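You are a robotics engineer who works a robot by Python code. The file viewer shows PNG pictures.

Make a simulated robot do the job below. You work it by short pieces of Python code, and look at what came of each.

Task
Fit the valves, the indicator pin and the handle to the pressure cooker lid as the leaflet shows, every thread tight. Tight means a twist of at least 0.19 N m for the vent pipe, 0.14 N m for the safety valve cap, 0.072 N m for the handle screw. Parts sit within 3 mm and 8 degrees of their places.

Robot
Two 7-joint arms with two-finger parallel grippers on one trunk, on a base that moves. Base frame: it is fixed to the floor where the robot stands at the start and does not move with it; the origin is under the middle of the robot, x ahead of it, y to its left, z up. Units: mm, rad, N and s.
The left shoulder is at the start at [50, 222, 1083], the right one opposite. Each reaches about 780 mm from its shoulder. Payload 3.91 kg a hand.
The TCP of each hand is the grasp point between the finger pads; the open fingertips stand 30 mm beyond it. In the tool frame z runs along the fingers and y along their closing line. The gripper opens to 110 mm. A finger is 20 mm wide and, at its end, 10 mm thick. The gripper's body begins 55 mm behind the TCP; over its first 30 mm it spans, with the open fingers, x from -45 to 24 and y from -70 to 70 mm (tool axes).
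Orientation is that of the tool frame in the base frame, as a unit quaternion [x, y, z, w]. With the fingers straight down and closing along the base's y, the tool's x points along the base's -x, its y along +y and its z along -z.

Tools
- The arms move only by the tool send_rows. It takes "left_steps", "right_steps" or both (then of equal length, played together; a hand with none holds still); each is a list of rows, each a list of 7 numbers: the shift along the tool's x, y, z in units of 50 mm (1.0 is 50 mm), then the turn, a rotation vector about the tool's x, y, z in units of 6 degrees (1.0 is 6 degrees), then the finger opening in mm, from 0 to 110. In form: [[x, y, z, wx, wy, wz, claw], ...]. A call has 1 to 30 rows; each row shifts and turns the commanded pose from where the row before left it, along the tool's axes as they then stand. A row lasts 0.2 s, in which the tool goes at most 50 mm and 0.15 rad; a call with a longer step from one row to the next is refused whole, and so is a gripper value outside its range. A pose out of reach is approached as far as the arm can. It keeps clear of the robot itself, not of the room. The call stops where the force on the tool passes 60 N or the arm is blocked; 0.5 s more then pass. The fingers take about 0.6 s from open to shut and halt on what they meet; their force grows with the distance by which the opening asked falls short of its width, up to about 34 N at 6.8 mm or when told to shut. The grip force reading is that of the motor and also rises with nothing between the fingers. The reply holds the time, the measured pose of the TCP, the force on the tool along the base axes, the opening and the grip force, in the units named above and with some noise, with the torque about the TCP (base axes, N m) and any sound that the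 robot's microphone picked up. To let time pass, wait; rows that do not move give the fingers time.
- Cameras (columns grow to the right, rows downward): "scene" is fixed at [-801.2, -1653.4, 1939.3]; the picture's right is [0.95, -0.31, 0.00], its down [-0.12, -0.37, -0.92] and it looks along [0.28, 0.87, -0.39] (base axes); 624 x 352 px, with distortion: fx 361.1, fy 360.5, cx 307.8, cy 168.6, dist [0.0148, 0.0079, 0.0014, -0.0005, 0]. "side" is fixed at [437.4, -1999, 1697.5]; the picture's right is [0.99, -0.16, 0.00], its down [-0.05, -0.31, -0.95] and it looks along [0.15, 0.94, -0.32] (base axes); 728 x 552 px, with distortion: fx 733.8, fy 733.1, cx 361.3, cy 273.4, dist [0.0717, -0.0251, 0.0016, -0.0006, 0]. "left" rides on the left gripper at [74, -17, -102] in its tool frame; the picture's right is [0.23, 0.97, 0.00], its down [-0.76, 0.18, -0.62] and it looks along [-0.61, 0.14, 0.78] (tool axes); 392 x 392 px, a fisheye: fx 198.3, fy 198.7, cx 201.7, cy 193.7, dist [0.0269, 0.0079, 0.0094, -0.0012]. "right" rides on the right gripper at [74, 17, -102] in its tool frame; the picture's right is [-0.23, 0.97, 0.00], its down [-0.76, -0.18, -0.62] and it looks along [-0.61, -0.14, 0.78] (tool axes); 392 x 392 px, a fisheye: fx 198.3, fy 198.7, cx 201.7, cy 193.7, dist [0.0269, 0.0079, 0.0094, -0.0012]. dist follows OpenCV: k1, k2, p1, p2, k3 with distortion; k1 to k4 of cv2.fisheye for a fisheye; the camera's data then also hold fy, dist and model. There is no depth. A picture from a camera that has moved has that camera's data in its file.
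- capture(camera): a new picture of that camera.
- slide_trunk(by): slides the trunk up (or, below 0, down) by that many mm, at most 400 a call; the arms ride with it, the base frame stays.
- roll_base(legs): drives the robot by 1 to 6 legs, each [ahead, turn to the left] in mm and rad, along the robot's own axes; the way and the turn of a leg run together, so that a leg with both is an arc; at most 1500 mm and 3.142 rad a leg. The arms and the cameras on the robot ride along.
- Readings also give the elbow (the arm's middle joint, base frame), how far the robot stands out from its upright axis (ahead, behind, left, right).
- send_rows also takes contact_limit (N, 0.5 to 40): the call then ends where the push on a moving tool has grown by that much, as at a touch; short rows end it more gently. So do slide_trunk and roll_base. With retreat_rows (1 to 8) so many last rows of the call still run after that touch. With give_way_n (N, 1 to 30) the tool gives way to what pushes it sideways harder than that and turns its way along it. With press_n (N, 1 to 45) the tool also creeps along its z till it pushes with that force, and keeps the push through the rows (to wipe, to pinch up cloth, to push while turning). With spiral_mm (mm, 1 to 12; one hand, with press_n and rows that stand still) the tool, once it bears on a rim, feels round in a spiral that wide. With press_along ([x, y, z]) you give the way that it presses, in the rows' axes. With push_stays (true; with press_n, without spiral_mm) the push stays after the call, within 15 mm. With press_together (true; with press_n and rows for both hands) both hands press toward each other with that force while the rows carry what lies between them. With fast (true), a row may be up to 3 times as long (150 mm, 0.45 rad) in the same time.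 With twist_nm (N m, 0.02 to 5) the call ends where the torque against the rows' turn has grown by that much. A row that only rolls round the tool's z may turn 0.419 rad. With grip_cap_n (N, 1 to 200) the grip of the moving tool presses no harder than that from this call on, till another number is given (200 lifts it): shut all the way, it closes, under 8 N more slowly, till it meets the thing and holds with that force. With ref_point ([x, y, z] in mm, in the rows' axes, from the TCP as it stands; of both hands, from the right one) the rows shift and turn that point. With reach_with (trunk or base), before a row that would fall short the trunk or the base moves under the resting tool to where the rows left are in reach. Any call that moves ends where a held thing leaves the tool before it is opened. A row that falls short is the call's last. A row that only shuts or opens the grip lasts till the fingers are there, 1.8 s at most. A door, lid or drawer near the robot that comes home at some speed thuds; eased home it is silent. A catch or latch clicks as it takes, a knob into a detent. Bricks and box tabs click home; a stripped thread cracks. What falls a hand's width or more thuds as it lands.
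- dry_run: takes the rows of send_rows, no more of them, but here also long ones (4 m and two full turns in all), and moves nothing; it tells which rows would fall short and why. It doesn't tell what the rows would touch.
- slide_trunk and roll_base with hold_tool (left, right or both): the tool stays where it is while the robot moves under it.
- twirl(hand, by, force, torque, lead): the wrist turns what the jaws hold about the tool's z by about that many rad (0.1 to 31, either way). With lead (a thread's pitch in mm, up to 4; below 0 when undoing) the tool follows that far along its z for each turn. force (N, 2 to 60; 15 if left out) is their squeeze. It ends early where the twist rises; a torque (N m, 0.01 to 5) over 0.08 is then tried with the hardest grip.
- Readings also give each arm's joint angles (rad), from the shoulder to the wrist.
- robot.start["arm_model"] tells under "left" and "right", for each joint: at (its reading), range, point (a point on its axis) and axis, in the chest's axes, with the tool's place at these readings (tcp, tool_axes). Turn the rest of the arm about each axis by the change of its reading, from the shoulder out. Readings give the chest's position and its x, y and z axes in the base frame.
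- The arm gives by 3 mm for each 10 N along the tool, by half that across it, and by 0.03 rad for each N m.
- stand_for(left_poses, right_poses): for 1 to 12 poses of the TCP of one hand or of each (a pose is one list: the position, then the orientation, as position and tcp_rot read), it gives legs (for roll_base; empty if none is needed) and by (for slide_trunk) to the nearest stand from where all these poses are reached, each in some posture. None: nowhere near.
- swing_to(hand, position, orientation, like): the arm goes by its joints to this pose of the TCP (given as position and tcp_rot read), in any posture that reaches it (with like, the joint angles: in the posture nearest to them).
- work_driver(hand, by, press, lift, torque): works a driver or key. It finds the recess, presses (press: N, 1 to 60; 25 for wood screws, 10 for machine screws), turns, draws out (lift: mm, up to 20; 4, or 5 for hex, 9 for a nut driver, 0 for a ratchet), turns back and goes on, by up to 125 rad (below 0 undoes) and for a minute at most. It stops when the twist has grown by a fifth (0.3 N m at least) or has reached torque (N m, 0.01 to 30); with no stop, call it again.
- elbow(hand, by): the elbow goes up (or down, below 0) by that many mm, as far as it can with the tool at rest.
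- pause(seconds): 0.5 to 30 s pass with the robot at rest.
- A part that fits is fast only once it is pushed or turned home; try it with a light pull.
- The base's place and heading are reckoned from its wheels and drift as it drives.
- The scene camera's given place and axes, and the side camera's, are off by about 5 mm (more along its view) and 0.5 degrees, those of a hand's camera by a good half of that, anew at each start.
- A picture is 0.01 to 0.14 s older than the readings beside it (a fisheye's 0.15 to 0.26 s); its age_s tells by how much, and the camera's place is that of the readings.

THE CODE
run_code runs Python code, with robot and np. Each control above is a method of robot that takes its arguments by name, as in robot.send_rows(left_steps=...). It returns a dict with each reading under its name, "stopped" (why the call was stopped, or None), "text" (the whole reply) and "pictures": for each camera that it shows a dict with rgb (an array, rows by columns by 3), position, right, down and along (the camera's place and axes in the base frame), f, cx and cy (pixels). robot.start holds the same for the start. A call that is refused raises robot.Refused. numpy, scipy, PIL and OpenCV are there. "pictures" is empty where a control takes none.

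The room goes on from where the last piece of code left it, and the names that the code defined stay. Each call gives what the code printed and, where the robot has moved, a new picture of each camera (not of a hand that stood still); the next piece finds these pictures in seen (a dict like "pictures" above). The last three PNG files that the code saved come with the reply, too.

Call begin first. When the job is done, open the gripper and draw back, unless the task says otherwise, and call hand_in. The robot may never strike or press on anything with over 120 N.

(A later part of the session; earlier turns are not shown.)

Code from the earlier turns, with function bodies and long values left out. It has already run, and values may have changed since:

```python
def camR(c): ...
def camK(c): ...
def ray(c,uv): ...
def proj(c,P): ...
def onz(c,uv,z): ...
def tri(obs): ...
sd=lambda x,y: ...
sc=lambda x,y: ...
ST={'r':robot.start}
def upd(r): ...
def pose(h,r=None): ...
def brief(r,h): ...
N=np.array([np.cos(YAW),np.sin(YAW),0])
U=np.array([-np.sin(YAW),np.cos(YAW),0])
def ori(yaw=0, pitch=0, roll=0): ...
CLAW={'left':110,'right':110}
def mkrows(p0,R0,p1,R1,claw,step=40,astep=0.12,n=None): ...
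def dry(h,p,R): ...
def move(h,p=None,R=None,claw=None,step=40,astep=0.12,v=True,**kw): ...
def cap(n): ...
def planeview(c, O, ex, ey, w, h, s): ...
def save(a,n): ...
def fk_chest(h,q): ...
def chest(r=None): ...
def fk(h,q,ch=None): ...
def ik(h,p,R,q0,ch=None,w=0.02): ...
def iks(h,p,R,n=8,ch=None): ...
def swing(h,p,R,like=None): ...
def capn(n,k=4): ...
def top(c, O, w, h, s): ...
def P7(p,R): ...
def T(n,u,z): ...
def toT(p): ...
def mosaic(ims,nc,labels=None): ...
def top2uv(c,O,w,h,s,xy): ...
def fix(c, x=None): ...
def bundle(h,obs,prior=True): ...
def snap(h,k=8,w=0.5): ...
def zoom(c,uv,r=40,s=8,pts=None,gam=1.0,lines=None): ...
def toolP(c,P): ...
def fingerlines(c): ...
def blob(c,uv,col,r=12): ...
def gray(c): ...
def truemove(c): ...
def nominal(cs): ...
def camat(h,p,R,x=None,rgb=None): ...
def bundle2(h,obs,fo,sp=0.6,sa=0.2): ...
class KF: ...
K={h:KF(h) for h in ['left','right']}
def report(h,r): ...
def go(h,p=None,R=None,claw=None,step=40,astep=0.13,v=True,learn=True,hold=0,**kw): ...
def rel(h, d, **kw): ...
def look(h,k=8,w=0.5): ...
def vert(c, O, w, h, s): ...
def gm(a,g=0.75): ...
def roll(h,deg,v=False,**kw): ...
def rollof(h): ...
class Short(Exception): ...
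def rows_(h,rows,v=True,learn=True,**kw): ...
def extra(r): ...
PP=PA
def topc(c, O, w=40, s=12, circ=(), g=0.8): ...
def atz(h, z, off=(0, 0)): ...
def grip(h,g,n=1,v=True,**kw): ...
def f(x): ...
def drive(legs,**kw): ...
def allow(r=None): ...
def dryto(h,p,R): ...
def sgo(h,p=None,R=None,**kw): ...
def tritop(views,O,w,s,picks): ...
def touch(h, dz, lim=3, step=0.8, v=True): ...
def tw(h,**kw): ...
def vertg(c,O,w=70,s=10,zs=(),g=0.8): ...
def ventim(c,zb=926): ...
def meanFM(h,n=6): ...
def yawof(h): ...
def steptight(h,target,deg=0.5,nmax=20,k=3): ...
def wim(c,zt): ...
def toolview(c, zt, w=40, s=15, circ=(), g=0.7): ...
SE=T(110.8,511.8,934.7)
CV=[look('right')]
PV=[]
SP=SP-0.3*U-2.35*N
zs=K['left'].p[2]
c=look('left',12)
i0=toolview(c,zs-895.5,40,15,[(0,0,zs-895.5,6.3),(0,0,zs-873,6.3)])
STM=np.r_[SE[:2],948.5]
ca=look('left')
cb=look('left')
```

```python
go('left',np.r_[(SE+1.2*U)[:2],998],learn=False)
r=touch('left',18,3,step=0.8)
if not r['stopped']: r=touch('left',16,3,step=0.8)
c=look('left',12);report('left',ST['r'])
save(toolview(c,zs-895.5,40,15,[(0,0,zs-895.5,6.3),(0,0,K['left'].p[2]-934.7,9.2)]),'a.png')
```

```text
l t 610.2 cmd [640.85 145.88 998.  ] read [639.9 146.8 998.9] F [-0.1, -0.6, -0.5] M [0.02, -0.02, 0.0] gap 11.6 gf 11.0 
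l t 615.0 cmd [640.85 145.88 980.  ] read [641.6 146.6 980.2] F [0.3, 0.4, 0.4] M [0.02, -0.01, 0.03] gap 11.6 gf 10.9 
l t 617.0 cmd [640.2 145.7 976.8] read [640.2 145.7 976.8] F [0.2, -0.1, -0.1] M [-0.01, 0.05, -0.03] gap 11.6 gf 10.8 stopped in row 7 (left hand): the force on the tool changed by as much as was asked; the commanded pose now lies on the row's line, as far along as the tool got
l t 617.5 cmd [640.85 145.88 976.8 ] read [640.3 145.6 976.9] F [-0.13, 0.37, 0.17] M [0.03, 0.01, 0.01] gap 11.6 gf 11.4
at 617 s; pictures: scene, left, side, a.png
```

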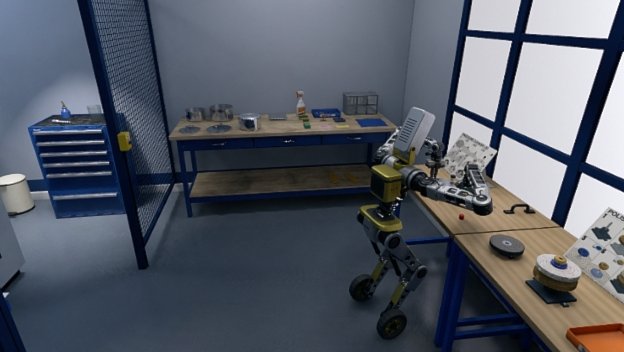

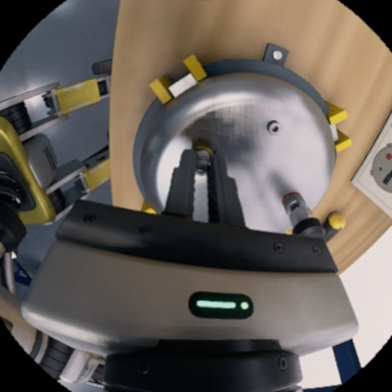

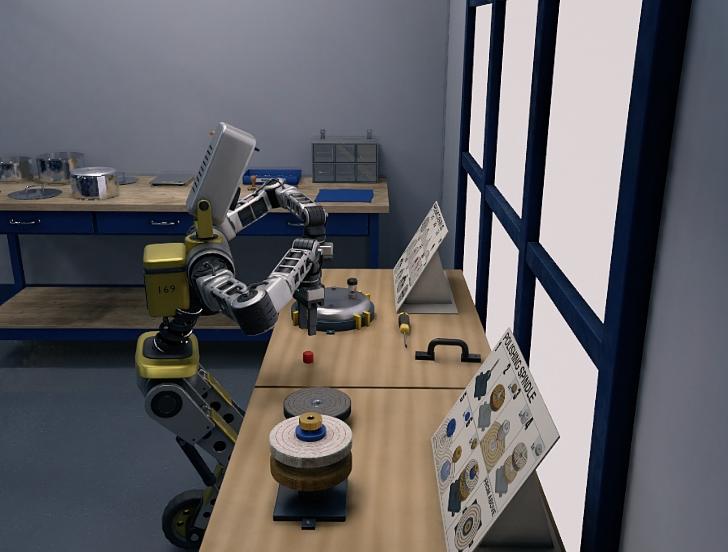

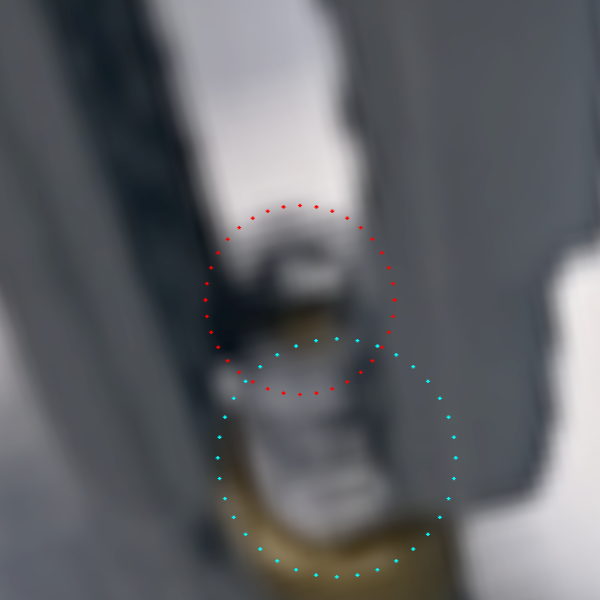

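```python
for i in range(3):
    r=rel('left',[0,0,-0.9],hold=3)
    if r['left_mean force'][2]>2.5:break
```

```text
l t 618.3 cmd [640.85 145.88 975.9 ] read [641.  146.8 975.2] F [-0.18, -1.63, 0.17] M [-0.01, 0.04, 0.0] gap 11.6 gf 10.8 
l t 619.2 cmd [640.85 145.88 975.  ] read [640.6 145.3 974.2] F [-0.27, -0.46, -0.34] M [0.02, -0.01, -0.02] gap 11.6 gf 11.2 
l t 620.1 cmd [640.85 145.88 974.1 ] read [640.9 145.9 973.6] F [0.16, -0.09, 0.26] M [0.0, 0.02, 0.0] gap 11.6 gf 10.9
at 620 s; pictures: scene, side
```

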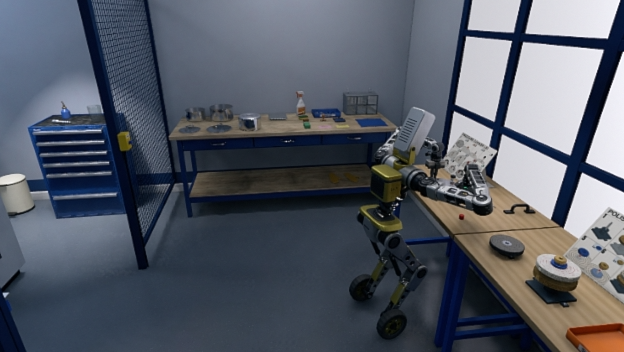

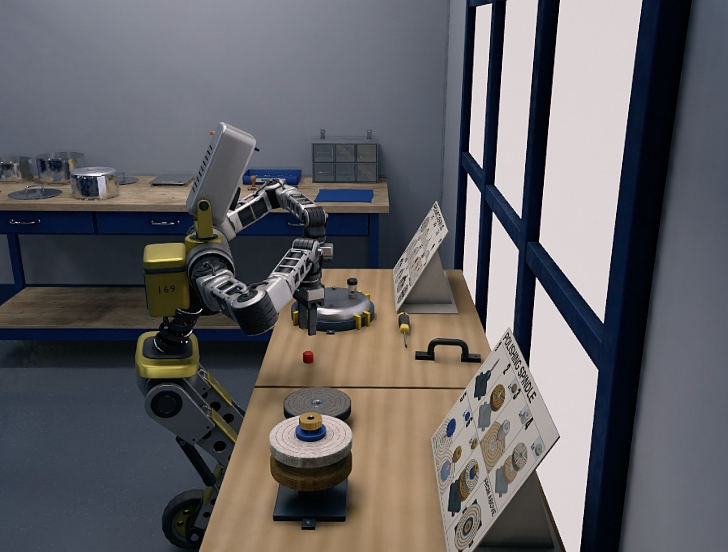

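```python
r=touch('left',12,4,step=0.8)
c=look('left',12);report('left',ST['r'])
save(toolview(c,zs-895.5,40,15,[(0,0,zs-895.5,6.3),(0,0,K['left'].p[2]-934.7,9.2)]),'a.png')
```

```text
l t 623.2 cmd [640.7 145.2 966.6] read [640.7 145.2 966.6] F [-0.1, 0.4, -0.1] M [0.02, -0.01, 0.02] gap 11.6 gf 11.6 stopped in row 13 (left hand): the force on the tool changed by as much as was asked; the commanded pose now lies on the row's line, as far along as the tool got
l t 623.7 cmd [640.85 145.88 966.6 ] read [640.7 145.2 966.6] F [0.27, -0.28, 0.32] M [0.0, 0.01, -0.01] gap 11.6 gf 11.1
at 624 s; pictures: scene, left, side, a.png
```

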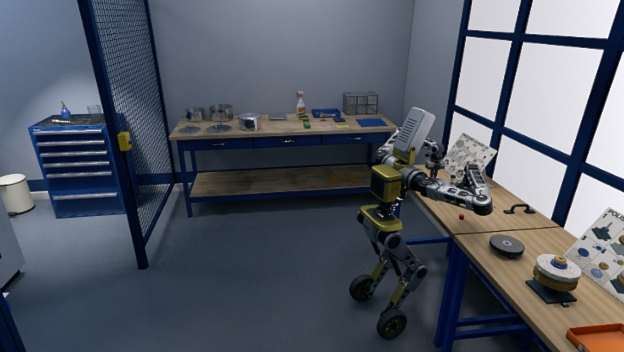

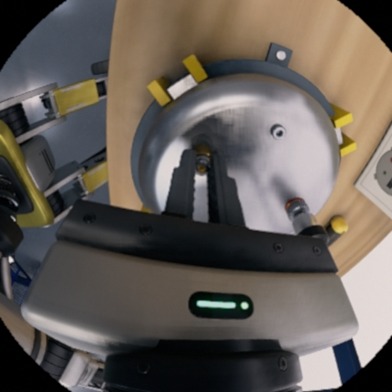

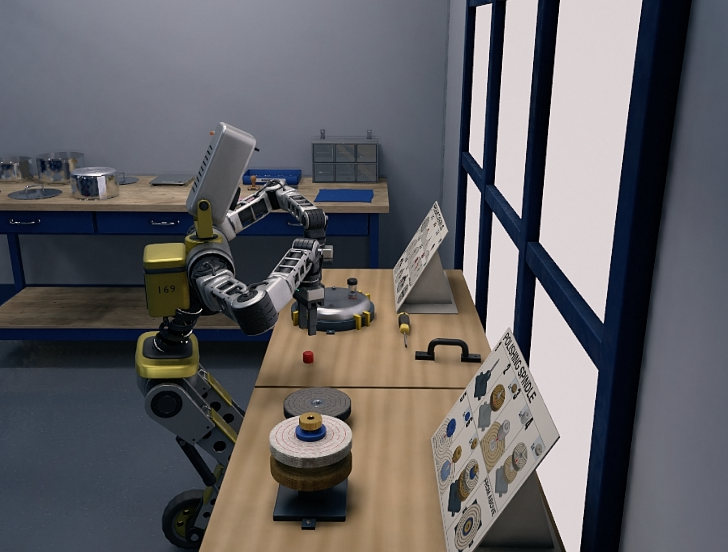

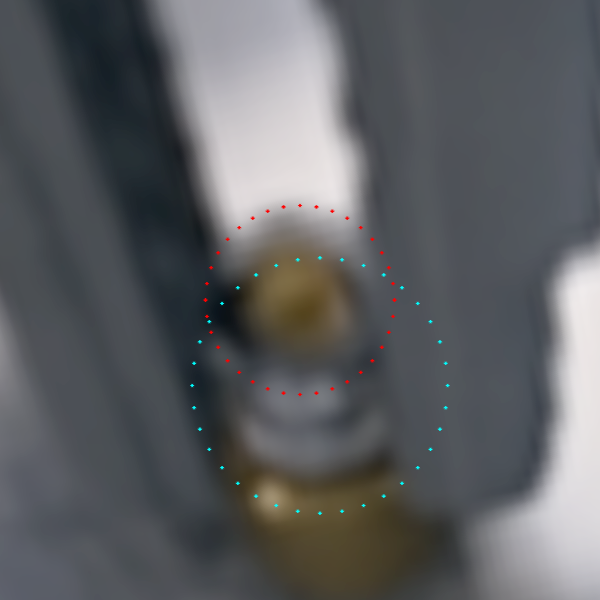

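```python
grip('left',26)
rel('left',[0,0,25],step=5,v=False)
c=look('left',12);i0=topc(c,SE,40,10,[(SE+1.2*U,9.2),(np.r_[(SE+1.2*U)[:2],945.5],6.3)])
rel('left',[0,0,35],v=False)
GP=PP['green']-4.8*N-0.4*U
sgo('left',T(80,700,1010),ori(-45),claw=30,v=False)
sgo('left',np.r_[GP[:2],980],ori(0),v=False)
RC=T(120.5,145,886)
for y in [30,100,40,-20]:
    sgo('right',np.r_[RC[:2],935],ori(y),v=False);CV.append(look('right'))
print(ST['r']['right_joint angles'])
save(mosaic([i0]+[topc(c,RC,50,8,g=1) for c in CV],3,['s']+list(range(6))),'a.png')
```

```text
l t 624.2 cmd [640.85 145.88 966.6 ] read [641.  146.2 966.6] F [-0.15, -0.14, -0.48] M [-0.03, -0.03, 0.0] gap 25.5 gf 0.2 
[1.621, 1.386, -1.477, 2.442, 1.688, -1.656, 1.674]
at 640 s; pictures: scene, right, left, side, a.png
```

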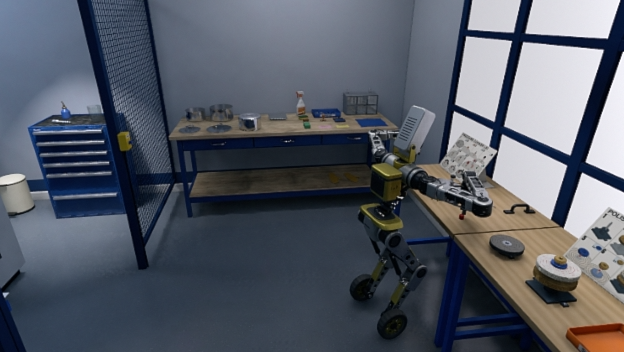

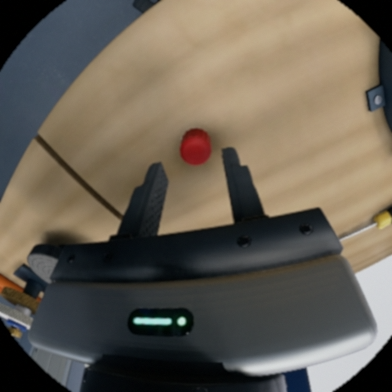

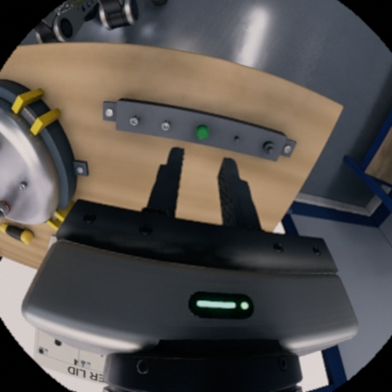

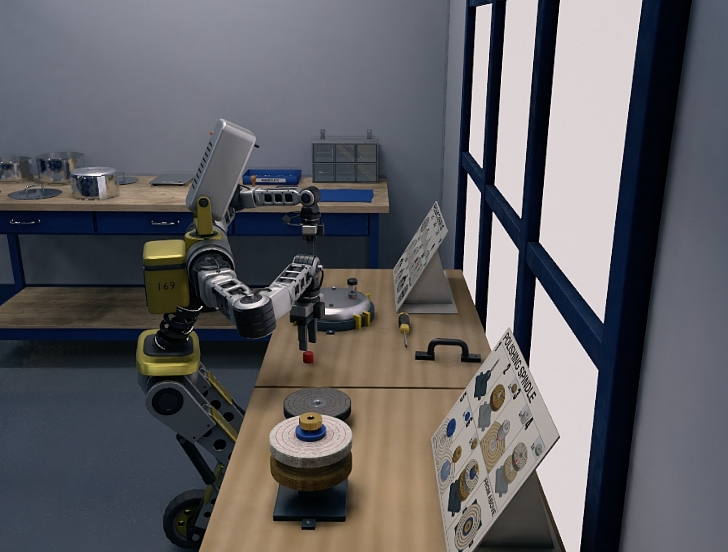

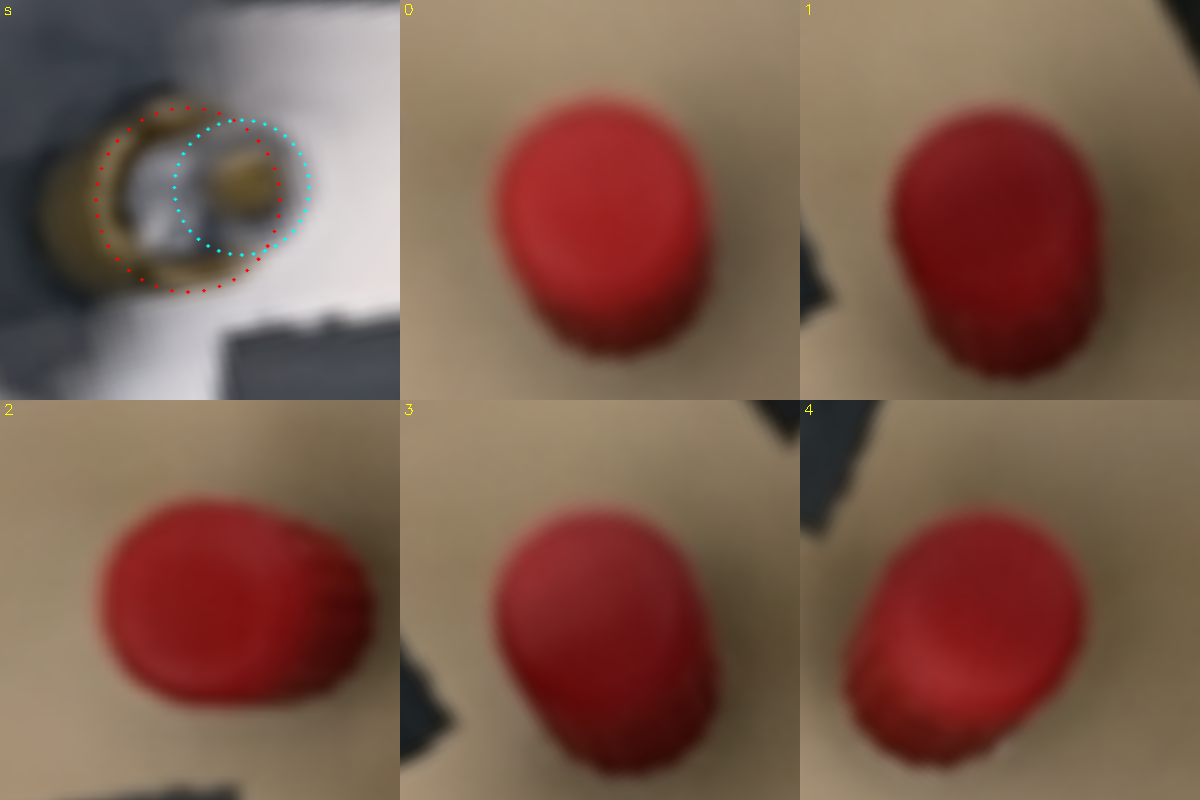

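```python
CT=tritop(CV,RC,50,8,{0:(200,197),1:(197,208),2:(204,201),3:(199,210),4:(182,213)})
sgo('right',np.r_[CT[:2],935],ori(70),claw=42,v=False)
sgo('right',np.r_[CT[:2],895],ori(70),step=6,contact_limit=4)
c=look('right',12);zc=K['right'].p[2]
capc=lambda:[(0,0,zc-CT[2],13.2),(0,0,zc-860,13.2)]
save(toolview(c,zc-CT[2],60,10,capc(),g=.8),'a.png')
```

```text
[ 584.97 -217.26  882.95] [120.83 145.73 882.95] [[0.7, -0.8], [0.1, -0.1], [-0.4, -0.3], [-0.0, 0.2], [0.0, 1.0]]
r t 644.7 cmd [ 584.96 -217.29  894.99] read [ 585.  -217.4  895. ] F [-0.1, -0.4, 0.6] M [0.03, 0.0, 0.0] gap 42.2 gf 0.1
at 645 s; pictures: scene, right, side, a.png
```

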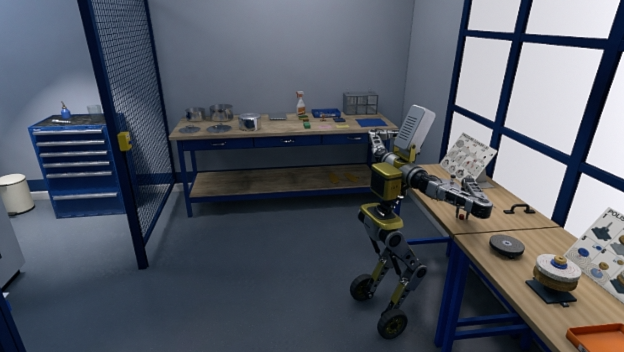

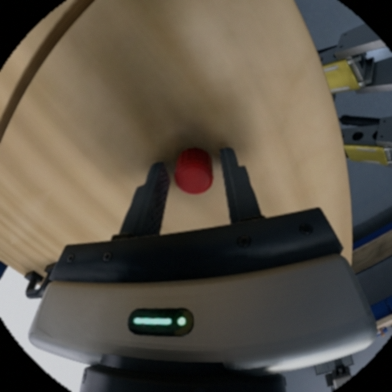

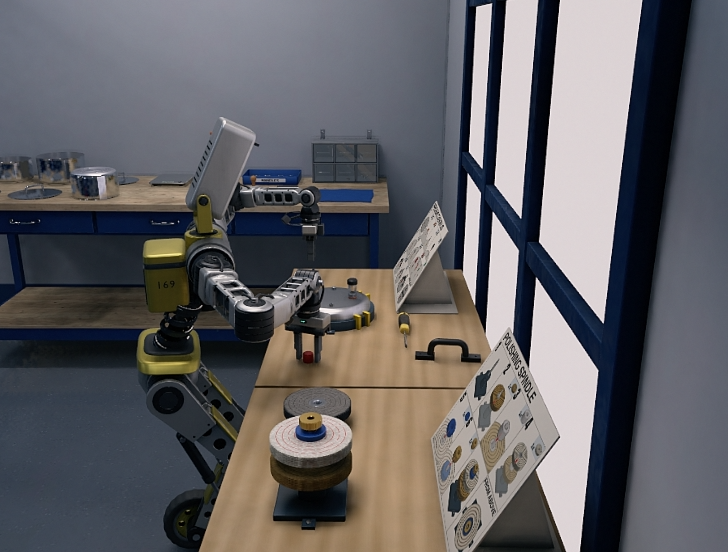

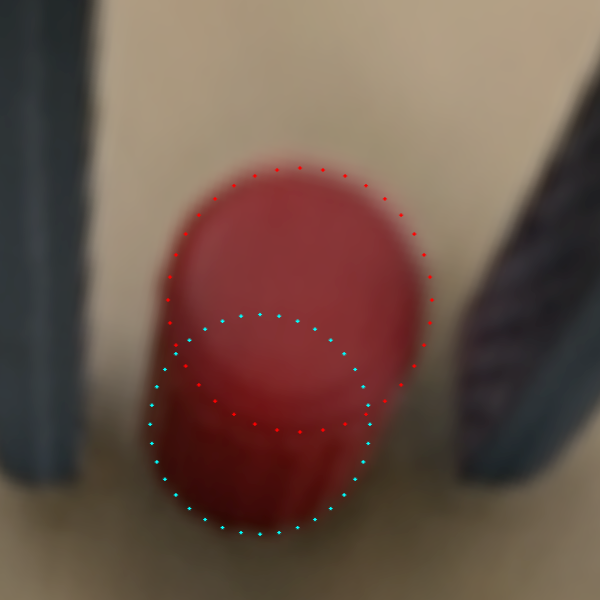

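```python
grip('right',0,grip_cap_n=25)
rel('right',[0,0,15],step=5,v=False);rel('right',[0,0,110],v=False)
c=look('right',12);report('right',ST['r']);i0=toolview(c,zc-CT[2],60,10,capc(),g=.8)
sgo('right',T(115,330,1020),ori(50),v=False)
sgo('right',np.r_[(SE+26*N)[:2],1015],ori(20),v=False)
sgo('right',np.r_[(SE+26*N)[:2],990],ori(0),v=False);ca=look('right')
sgo('right',np.r_[(SE+26*U)[:2],990],ori(90));cb=look('right')
print(ST['r']['right_joint angles'],ST['r']['right_elbow'])
save(mosaic([i0]+[topc(c,SE,40,15,[(SE,9.2),(np.r_[SE[:2],945.5],6.3)]) for c in [ca,cb]],3),'a.png')
```

```text
r t 646.6 cmd [ 584.96 -217.29  894.99] read [ 585.2 -217.5  895.3] F [0.06, 0.07, -0.03] M [0.0, -0.01, 0.02] gap 26.6 gf 20.3 
r t 649.3 cmd [ 584.96 -217.29 1019.99] read [ 584.1 -217.4 1020.7] F [-0.15, -0.13, -0.21] M [0.0, 0.0, 0.0] gap 26.6 gf 19.9 
r t 656.5 cmd [645.29 169.82 990.19] read [645.3 168.8 990.5] F [0.0, -0.5, -0.3] M [0.02, -0.02, -0.02] gap 26.6 gf 20.4 
[1.765, -0.096, -1.463, 1.398, 1.747, -1.688, 0.206] [632.3, -119.2, 1142.5]
at 657 s; pictures: scene, right, side, a.png
```

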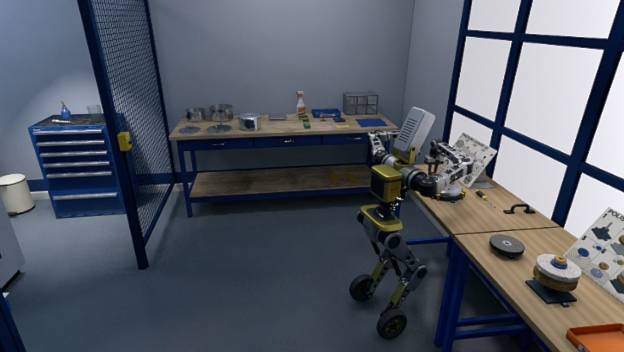

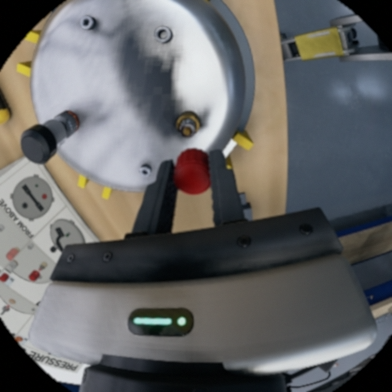

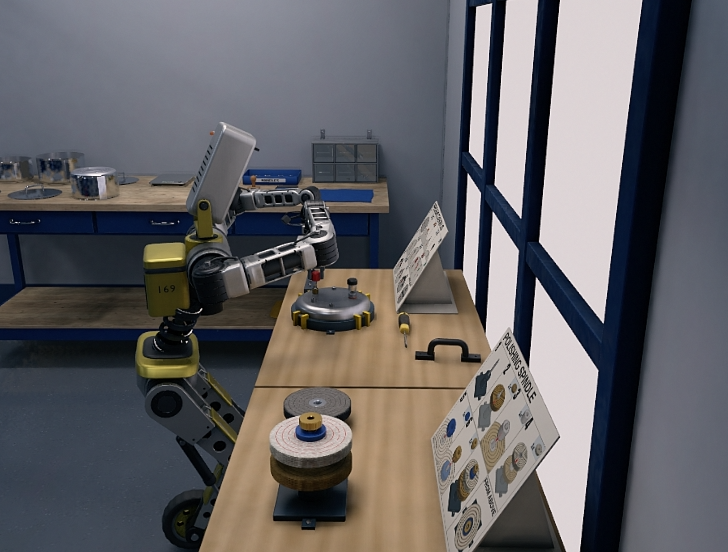

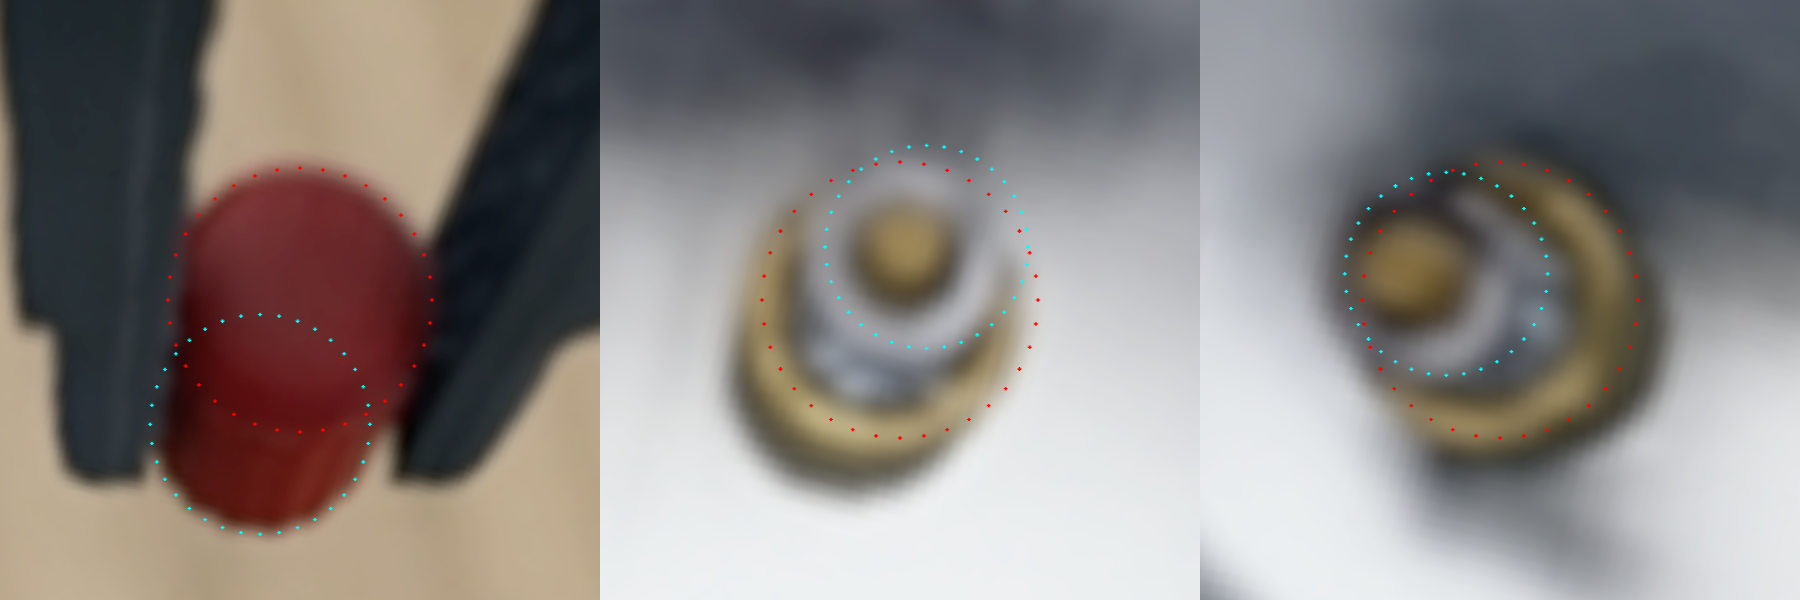

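```python
SE2=SE+0.85*U-0.3*N
go('right',np.r_[SE2[:2],986],learn=False,v=False)
r=touch('right',24,4,step=0.9)
c=look('right',12);report('right',ST['r'])
save(toolview(c,zc-CT[2],60,10,[(0,0,zc-860,13.2),(0,0,K['right'].p[2]-919,9.2)],g=.8),'a.png')
```

```text
r t 662.6 cmd [639.8 144.8 968.7] read [639.8 144.8 968.7] F [0.2, 0.4, 1.1] M [0.01, 0.1, -0.06] gap 26.6 gf 20.5 stopped in row 23 (right hand): the force on the tool changed by as much as was asked; the commanded pose now lies on the row's line, as far along as the tool got
r t 663.1 cmd [640.49 145.58 968.7 ] read [639.8 144.8 968.8] F [0.22, 0.51, 0.13] M [-0.01, 0.07, -0.04] gap 26.6 gf 19.8
at 663 s; pictures: scene, right, side, a.png
```

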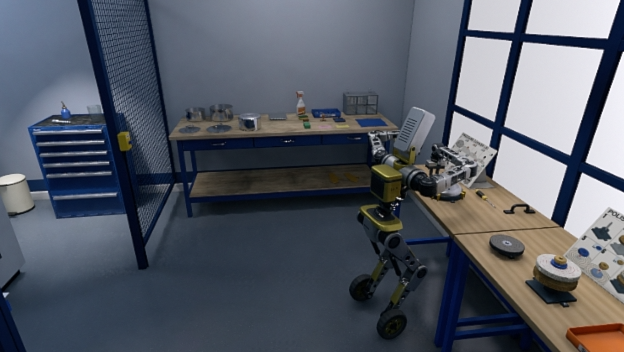

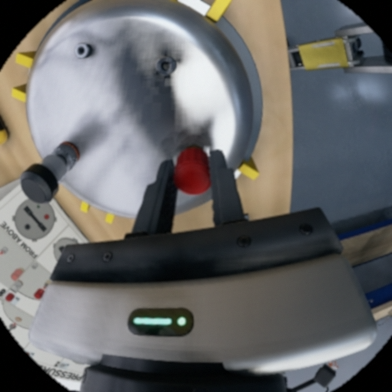

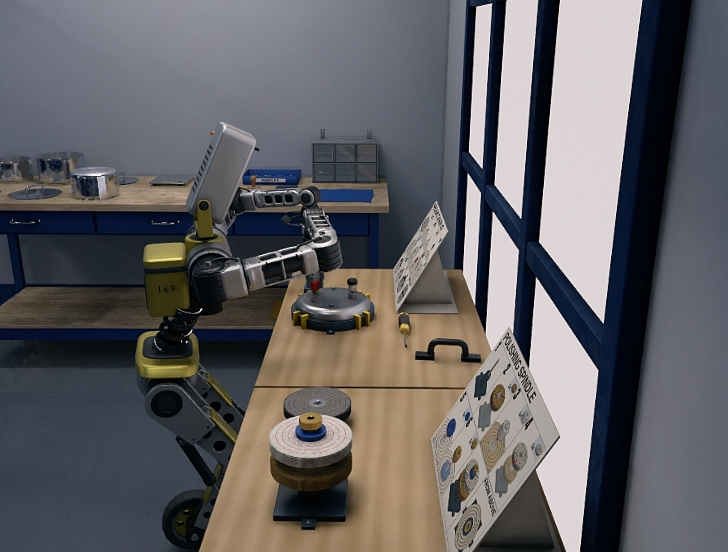

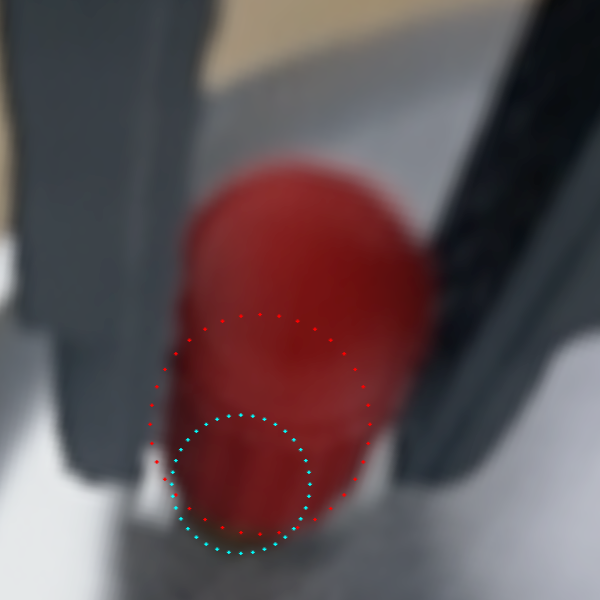

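```python
r=rows_('right',[[0,0,0,0,0,0,0]]*5,press_n=7,spiral_mm=2)
print(allow(r),K['right'].R.apply([0,0,1]))
r=rows_('right',[[0,0,0,0,0,2.5,0]]*8,press_n=4,twist_nm=0.12)
c=look('right',12);report('right',ST['r']);print(allow(r),K['right'].R.apply([0,0,1]))
save(toolview(c,zc-CT[2],60,10,[(0,0,zc-860,13.2),(0,0,K['right'].p[2]-919,9.2)],g=.8),'a.png')
```

```text
r t 680.0 cmd [640.9 145.1 968.8] read [640.9 145.1 968.8] F [0.43, 0.03, 6.59] M [-0.04, 0.06, 0.03] gap 26.7 gf 19.5 the right tool went since the first touch: [0.7, 0.6, -0.5]
["right joints allow a turn about the tool's z of: [2.793, -3.316]"] [ 0. -0. -1.]
r t 682.1 cmd [640.6 145.2 968.3] read [640.6 145.2 968.3] F [0.7, 2.4, 2.2] M [0.04, 0.01, 0.04] gap 26.7 gf 19.9 
r t 682.6 cmd [640.6 145.2 968.3] read [640.5 145.2 968.3] F [0.7, 2.35, 2.36] M [-0.07, 0.02, 0.02] gap 26.7 gf 19.5 
["right joints allow a turn about the tool's z of: [1.222, -5.236]"] [ 0.  0. -1.]
at 683 s; pictures: scene, right, side, a.png
```

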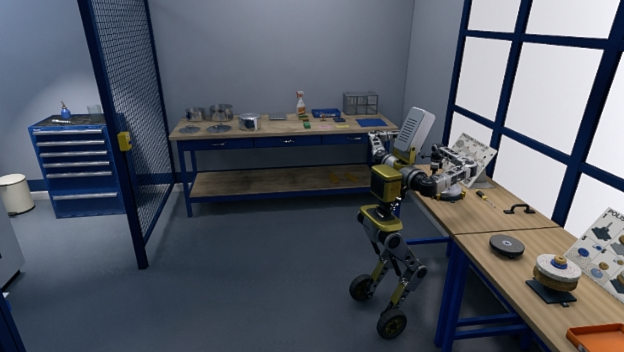

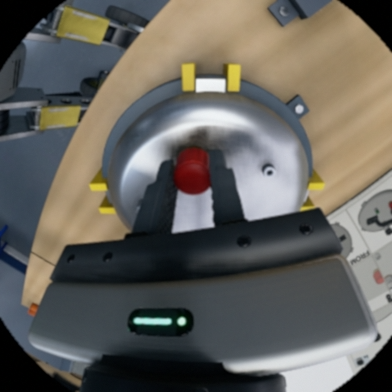

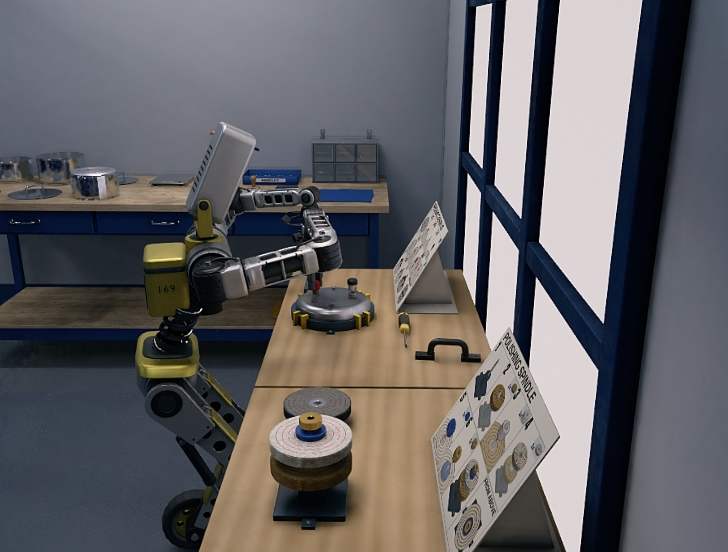

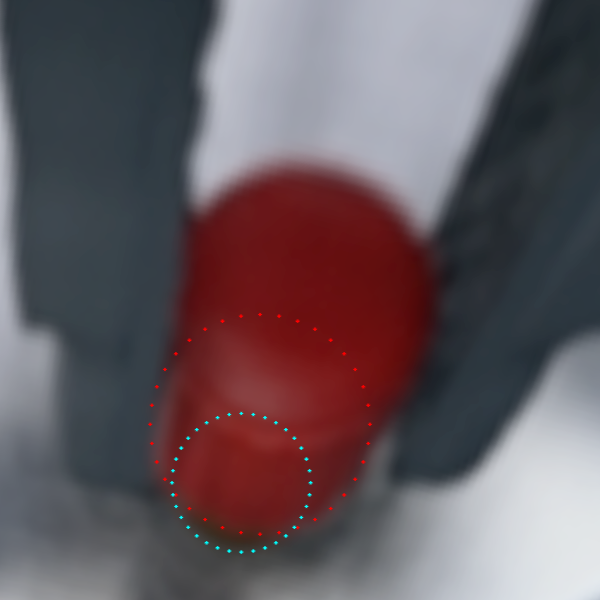

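```python
rel('right',[0,0,1.2],hold=3)
rel('right',[0,0,1.2],hold=3)
rel('right',[0,0,-1.8],hold=3)
```

```text
r t 683.4 cmd [640.6 145.2 969.5] read [640.6 145.2 968.3] F [0.32, 0.27, 0.14] M [0.0, 0.03, -0.06] gap 26.7 gf 19.4 
r t 684.3 cmd [640.6 145.2 970.7] read [640.6 145.2 968.3] F [-0.44, 0.19, -2.72] M [-0.01, -0.01, -0.03] gap 26.7 gf 19.8 
r t 685.2 cmd [640.6 145.2 968.9] read [640.5 145.2 968.3] F [0.77, 2.22, 2.38] M [-0.08, 0.03, 0.0] gap 26.7 gf 19.8
at 685 s; pictures: scene, side
```

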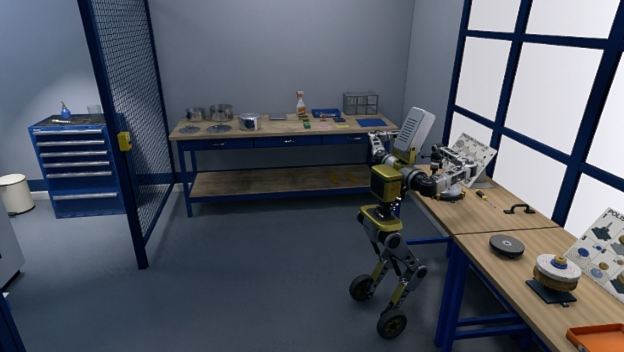

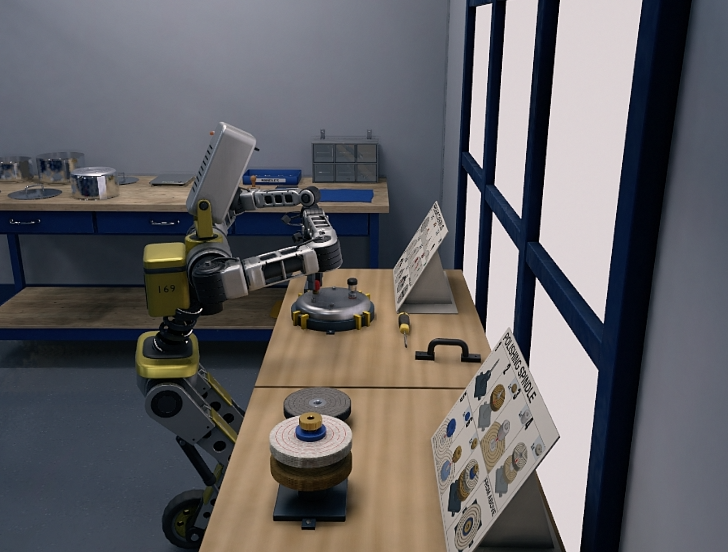

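```python
def strokes(h,n,openw,capn,back=210,twist=0.1,press=2,rowdeg=15):
    for i in range(n):
        grip(h,openw,v=False)
        k=int(np.ceil(back/22));rows_(h,[[0,0,0,0,0,-back/k/6,openw]]*k,v=False,learn=False)
        grip(h,0,grip_cap_n=capn,v=False)
        y0=yawof(h);k=int(round(back/rowdeg))
        r=rows_(h,[[0,0,0,0,0,back/k/6,0]]*k,v=False,press_n=press,twist_nm=twist)
        print(i,'turned %.0f'%((y0-yawof(h))%360),'p',r[h+'_position'],'F',r[h+'_force'],'M',r[h+'_moment'],'gap',r[h+'_finger_gap'],'gf',r[h+'_gripper_force'],'tilt',K[h].R.apply([0,0,1])[:2]*57,extra(r))
        if r['stopped']:return r
    return r
r=strokes('right',5,36,14)
c=look('right',12)
save(toolview(c,zc-CT[2],60,10,[(0,0,zc-860,13.2),(0,0,K['right'].p[2]-919,9.2)],g=.8),'a.png')
```

```text
0 turned 210 p [640.7, 144.9, 965.7] F [0.8, -0.8, 2.7] M [0.04, -0.01, 0.0] gap 26.5 gf 12.9 tilt [0.04 0.11] 
1 turned 210 p [641.0, 145.9, 964.3] F [0.3, -1.1, 1.7] M [-0.02, 0.02, 0.0] gap 26.6 gf 12.9 tilt [0.04 0.11] 
2 turned 210 p [639.2, 144.3, 963.7] F [3.4, -0.4, 1.6] M [0.04, 0.02, 0.01] gap 26.8 gf 13.7 tilt [0.04 0.11] 
3 turned 210 p [640.7, 144.4, 961.4] F [2.2, -0.6, -0.1] M [-0.05, 0.0, 0.06] gap 26.6 gf 13.2 tilt [0.04 0.11] 
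4 turned 108 p [640.4, 144.9, 961.5] F [-1.0, 0.8, -0.4] M [0.0, 0.02, -0.15] gap 26.6 gf 12.6 tilt [-0.04 -0.16] stopped in row 9 (right hand): the torque grew by the amount asked; the commanded pose is now the measured one
at 721 s; pictures: scene, right, side, a.png
```

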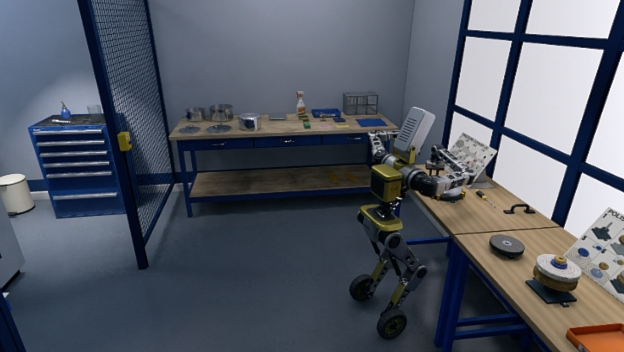

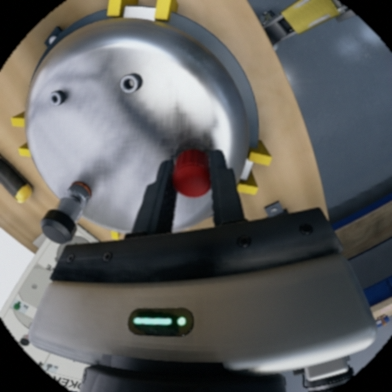

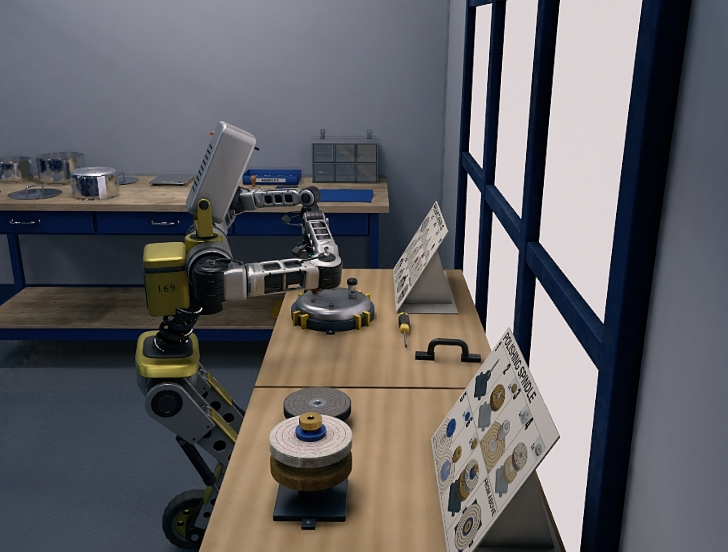

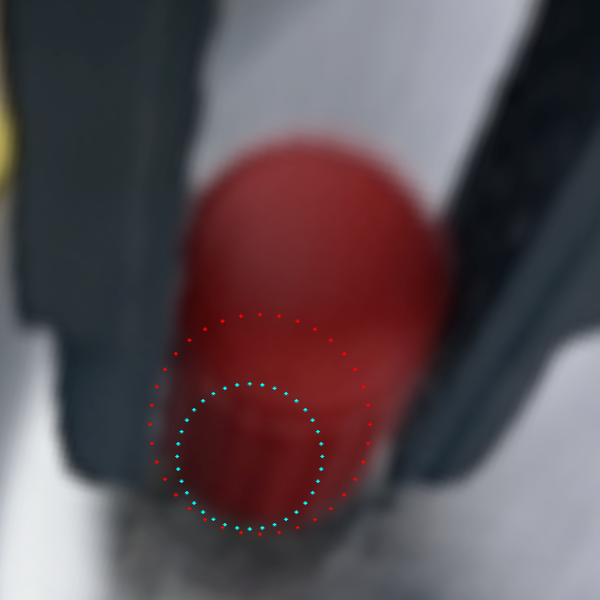

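```python
grip('right',0,grip_cap_n=22,v=False)
def steptight(h,target,deg=0.5,nmax=20,need=3):
    ok=0
    for i in range(nmax):
        r=rows_(h,[[0,0,0,0,0,deg/6,CLAW[h]]],learn=False,v=False)
        m0=r[h+'_moment'][2]
        print(i,'yaw %.1f'%yawof(h),'M',r[h+'_moment'],'F',r[h+'_force'],'gap',r[h+'_finger_gap'],r[h+'_gripper_force'],extra(r))
        ok=ok+1 if m0>=target else 0
        if ok>=need or r['stopped']:break
steptight('right',0.18,deg=0.5,nmax=25)
```

```text
0 yaw 70.8 M [0.03, -0.02, -0.03] F [0.9, -0.2, 0.8] gap 26.5 20.3 
1 yaw 70.6 M [0.01, 0.02, 0.1] F [0.3, -0.1, 0.5] gap 26.5 20.2 
2 yaw 70.3 M [-0.01, 0.0, 0.2] F [-0.2, -0.2, 0.2] gap 26.5 20.0 
3 yaw 69.6 M [0.01, -0.02, 0.18] F [0.9, 0.3, -0.1] gap 26.5 19.5 
4 yaw 69.0 M [-0.01, 0.0, 0.17] F [0.3, -0.9, 0.4] gap 26.5 19.8 
5 yaw 68.9 M [0.01, 0.02, 0.18] F [-0.1, 0.0, -0.4] gap 26.5 19.7 
6 yaw 68.1 M [-0.01, 0.04, 0.15] F [0.7, 1.3, 0.4] gap 26.5 19.8 
7 yaw 67.4 M [-0.07, -0.01, 0.21] F [0.6, 0.7, -0.4] gap 26.5 20.4 
8 yaw 67.3 M [-0.01, -0.02, 0.19] F [0.4, -0.8, 0.0] gap 26.5 19.6 
9 yaw 66.6 M [0.01, 0.03, 0.18] F [0.2, 0.9, 1.2] gap 26.5 20.2
at 725 s; pictures: scene, right, side
```

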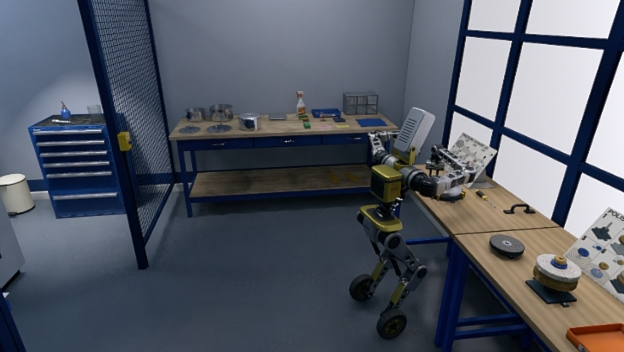

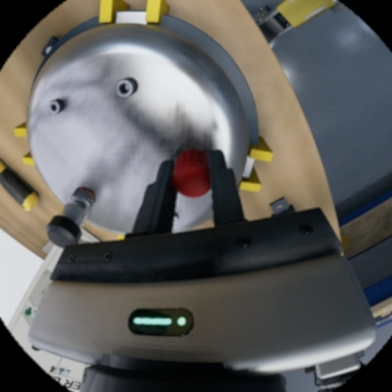

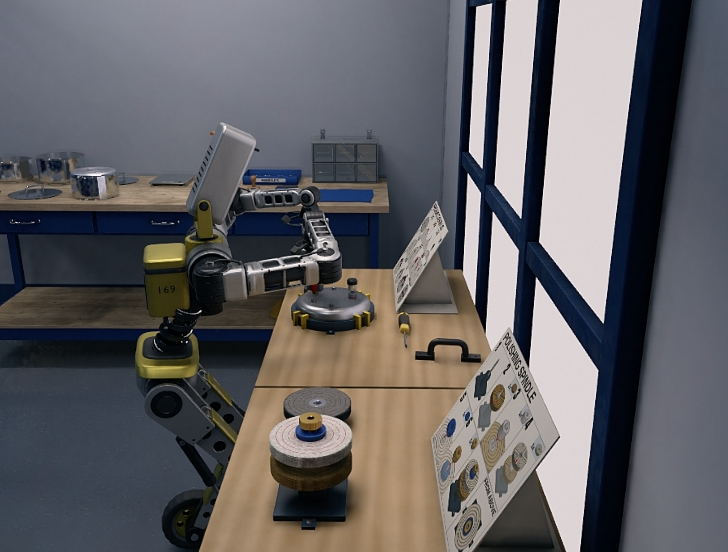

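```python
steptight('right',0.2,deg=1.0,nmax=12,need=3)
```

```text
0 yaw 65.6 M [0.01, -0.01, 0.21] F [0.3, 0.9, -0.7] gap 26.5 19.5 
1 yaw 64.5 M [-0.01, 0.01, 0.23] F [0.1, 0.0, -0.5] gap 26.5 20.1 
2 yaw 63.5 M [-0.02, 0.01, 0.22] F [0.2, -0.1, -0.3] gap 26.5 19.8
at 727 s; pictures: scene, right, side
```

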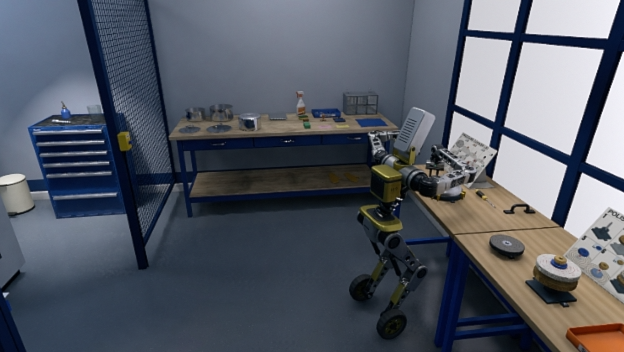

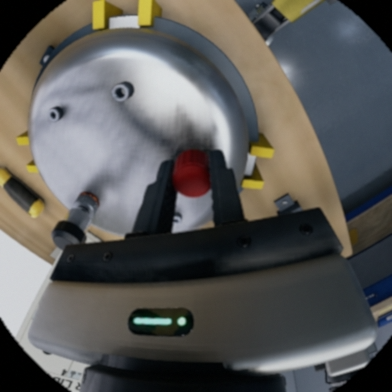

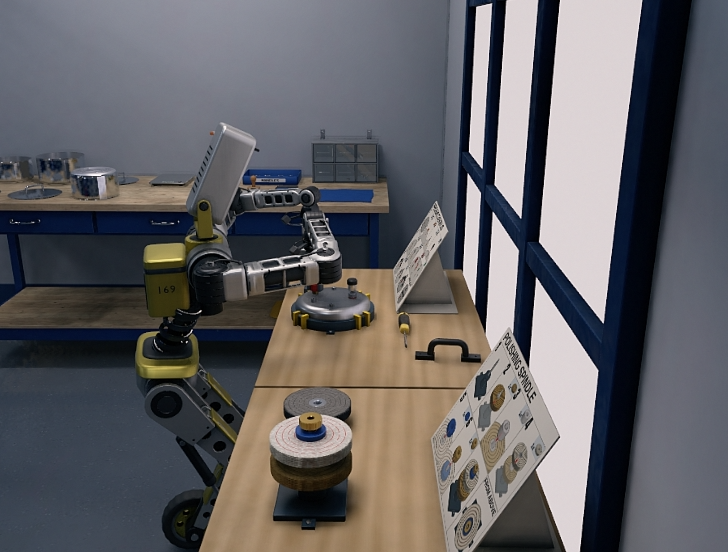

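```python
upd(robot.pause(seconds=1))
grip('right',44,v=False)
rel('right',[0,0,65],step=12,v=False)
sgo('right',T(115,330,1030),ori(50),v=False)
sgo('right',T(170,170,1030),ori(30),v=False)
GV=[]
for y in [0,-70,-10,60,0]:
    sgo('left',np.r_[GP[:2],925],ori(y),claw=28,v=False);GV.append(look('left'))
GP[2]=883.5
save(mosaic([topc(c,GP,40,10,[(GP,5),(GP-[0,0,2],7)]) for c in GV],3,range(6)),'a.png')
```

```text
at 746 s; pictures: scene, right, left, side, a.png
```

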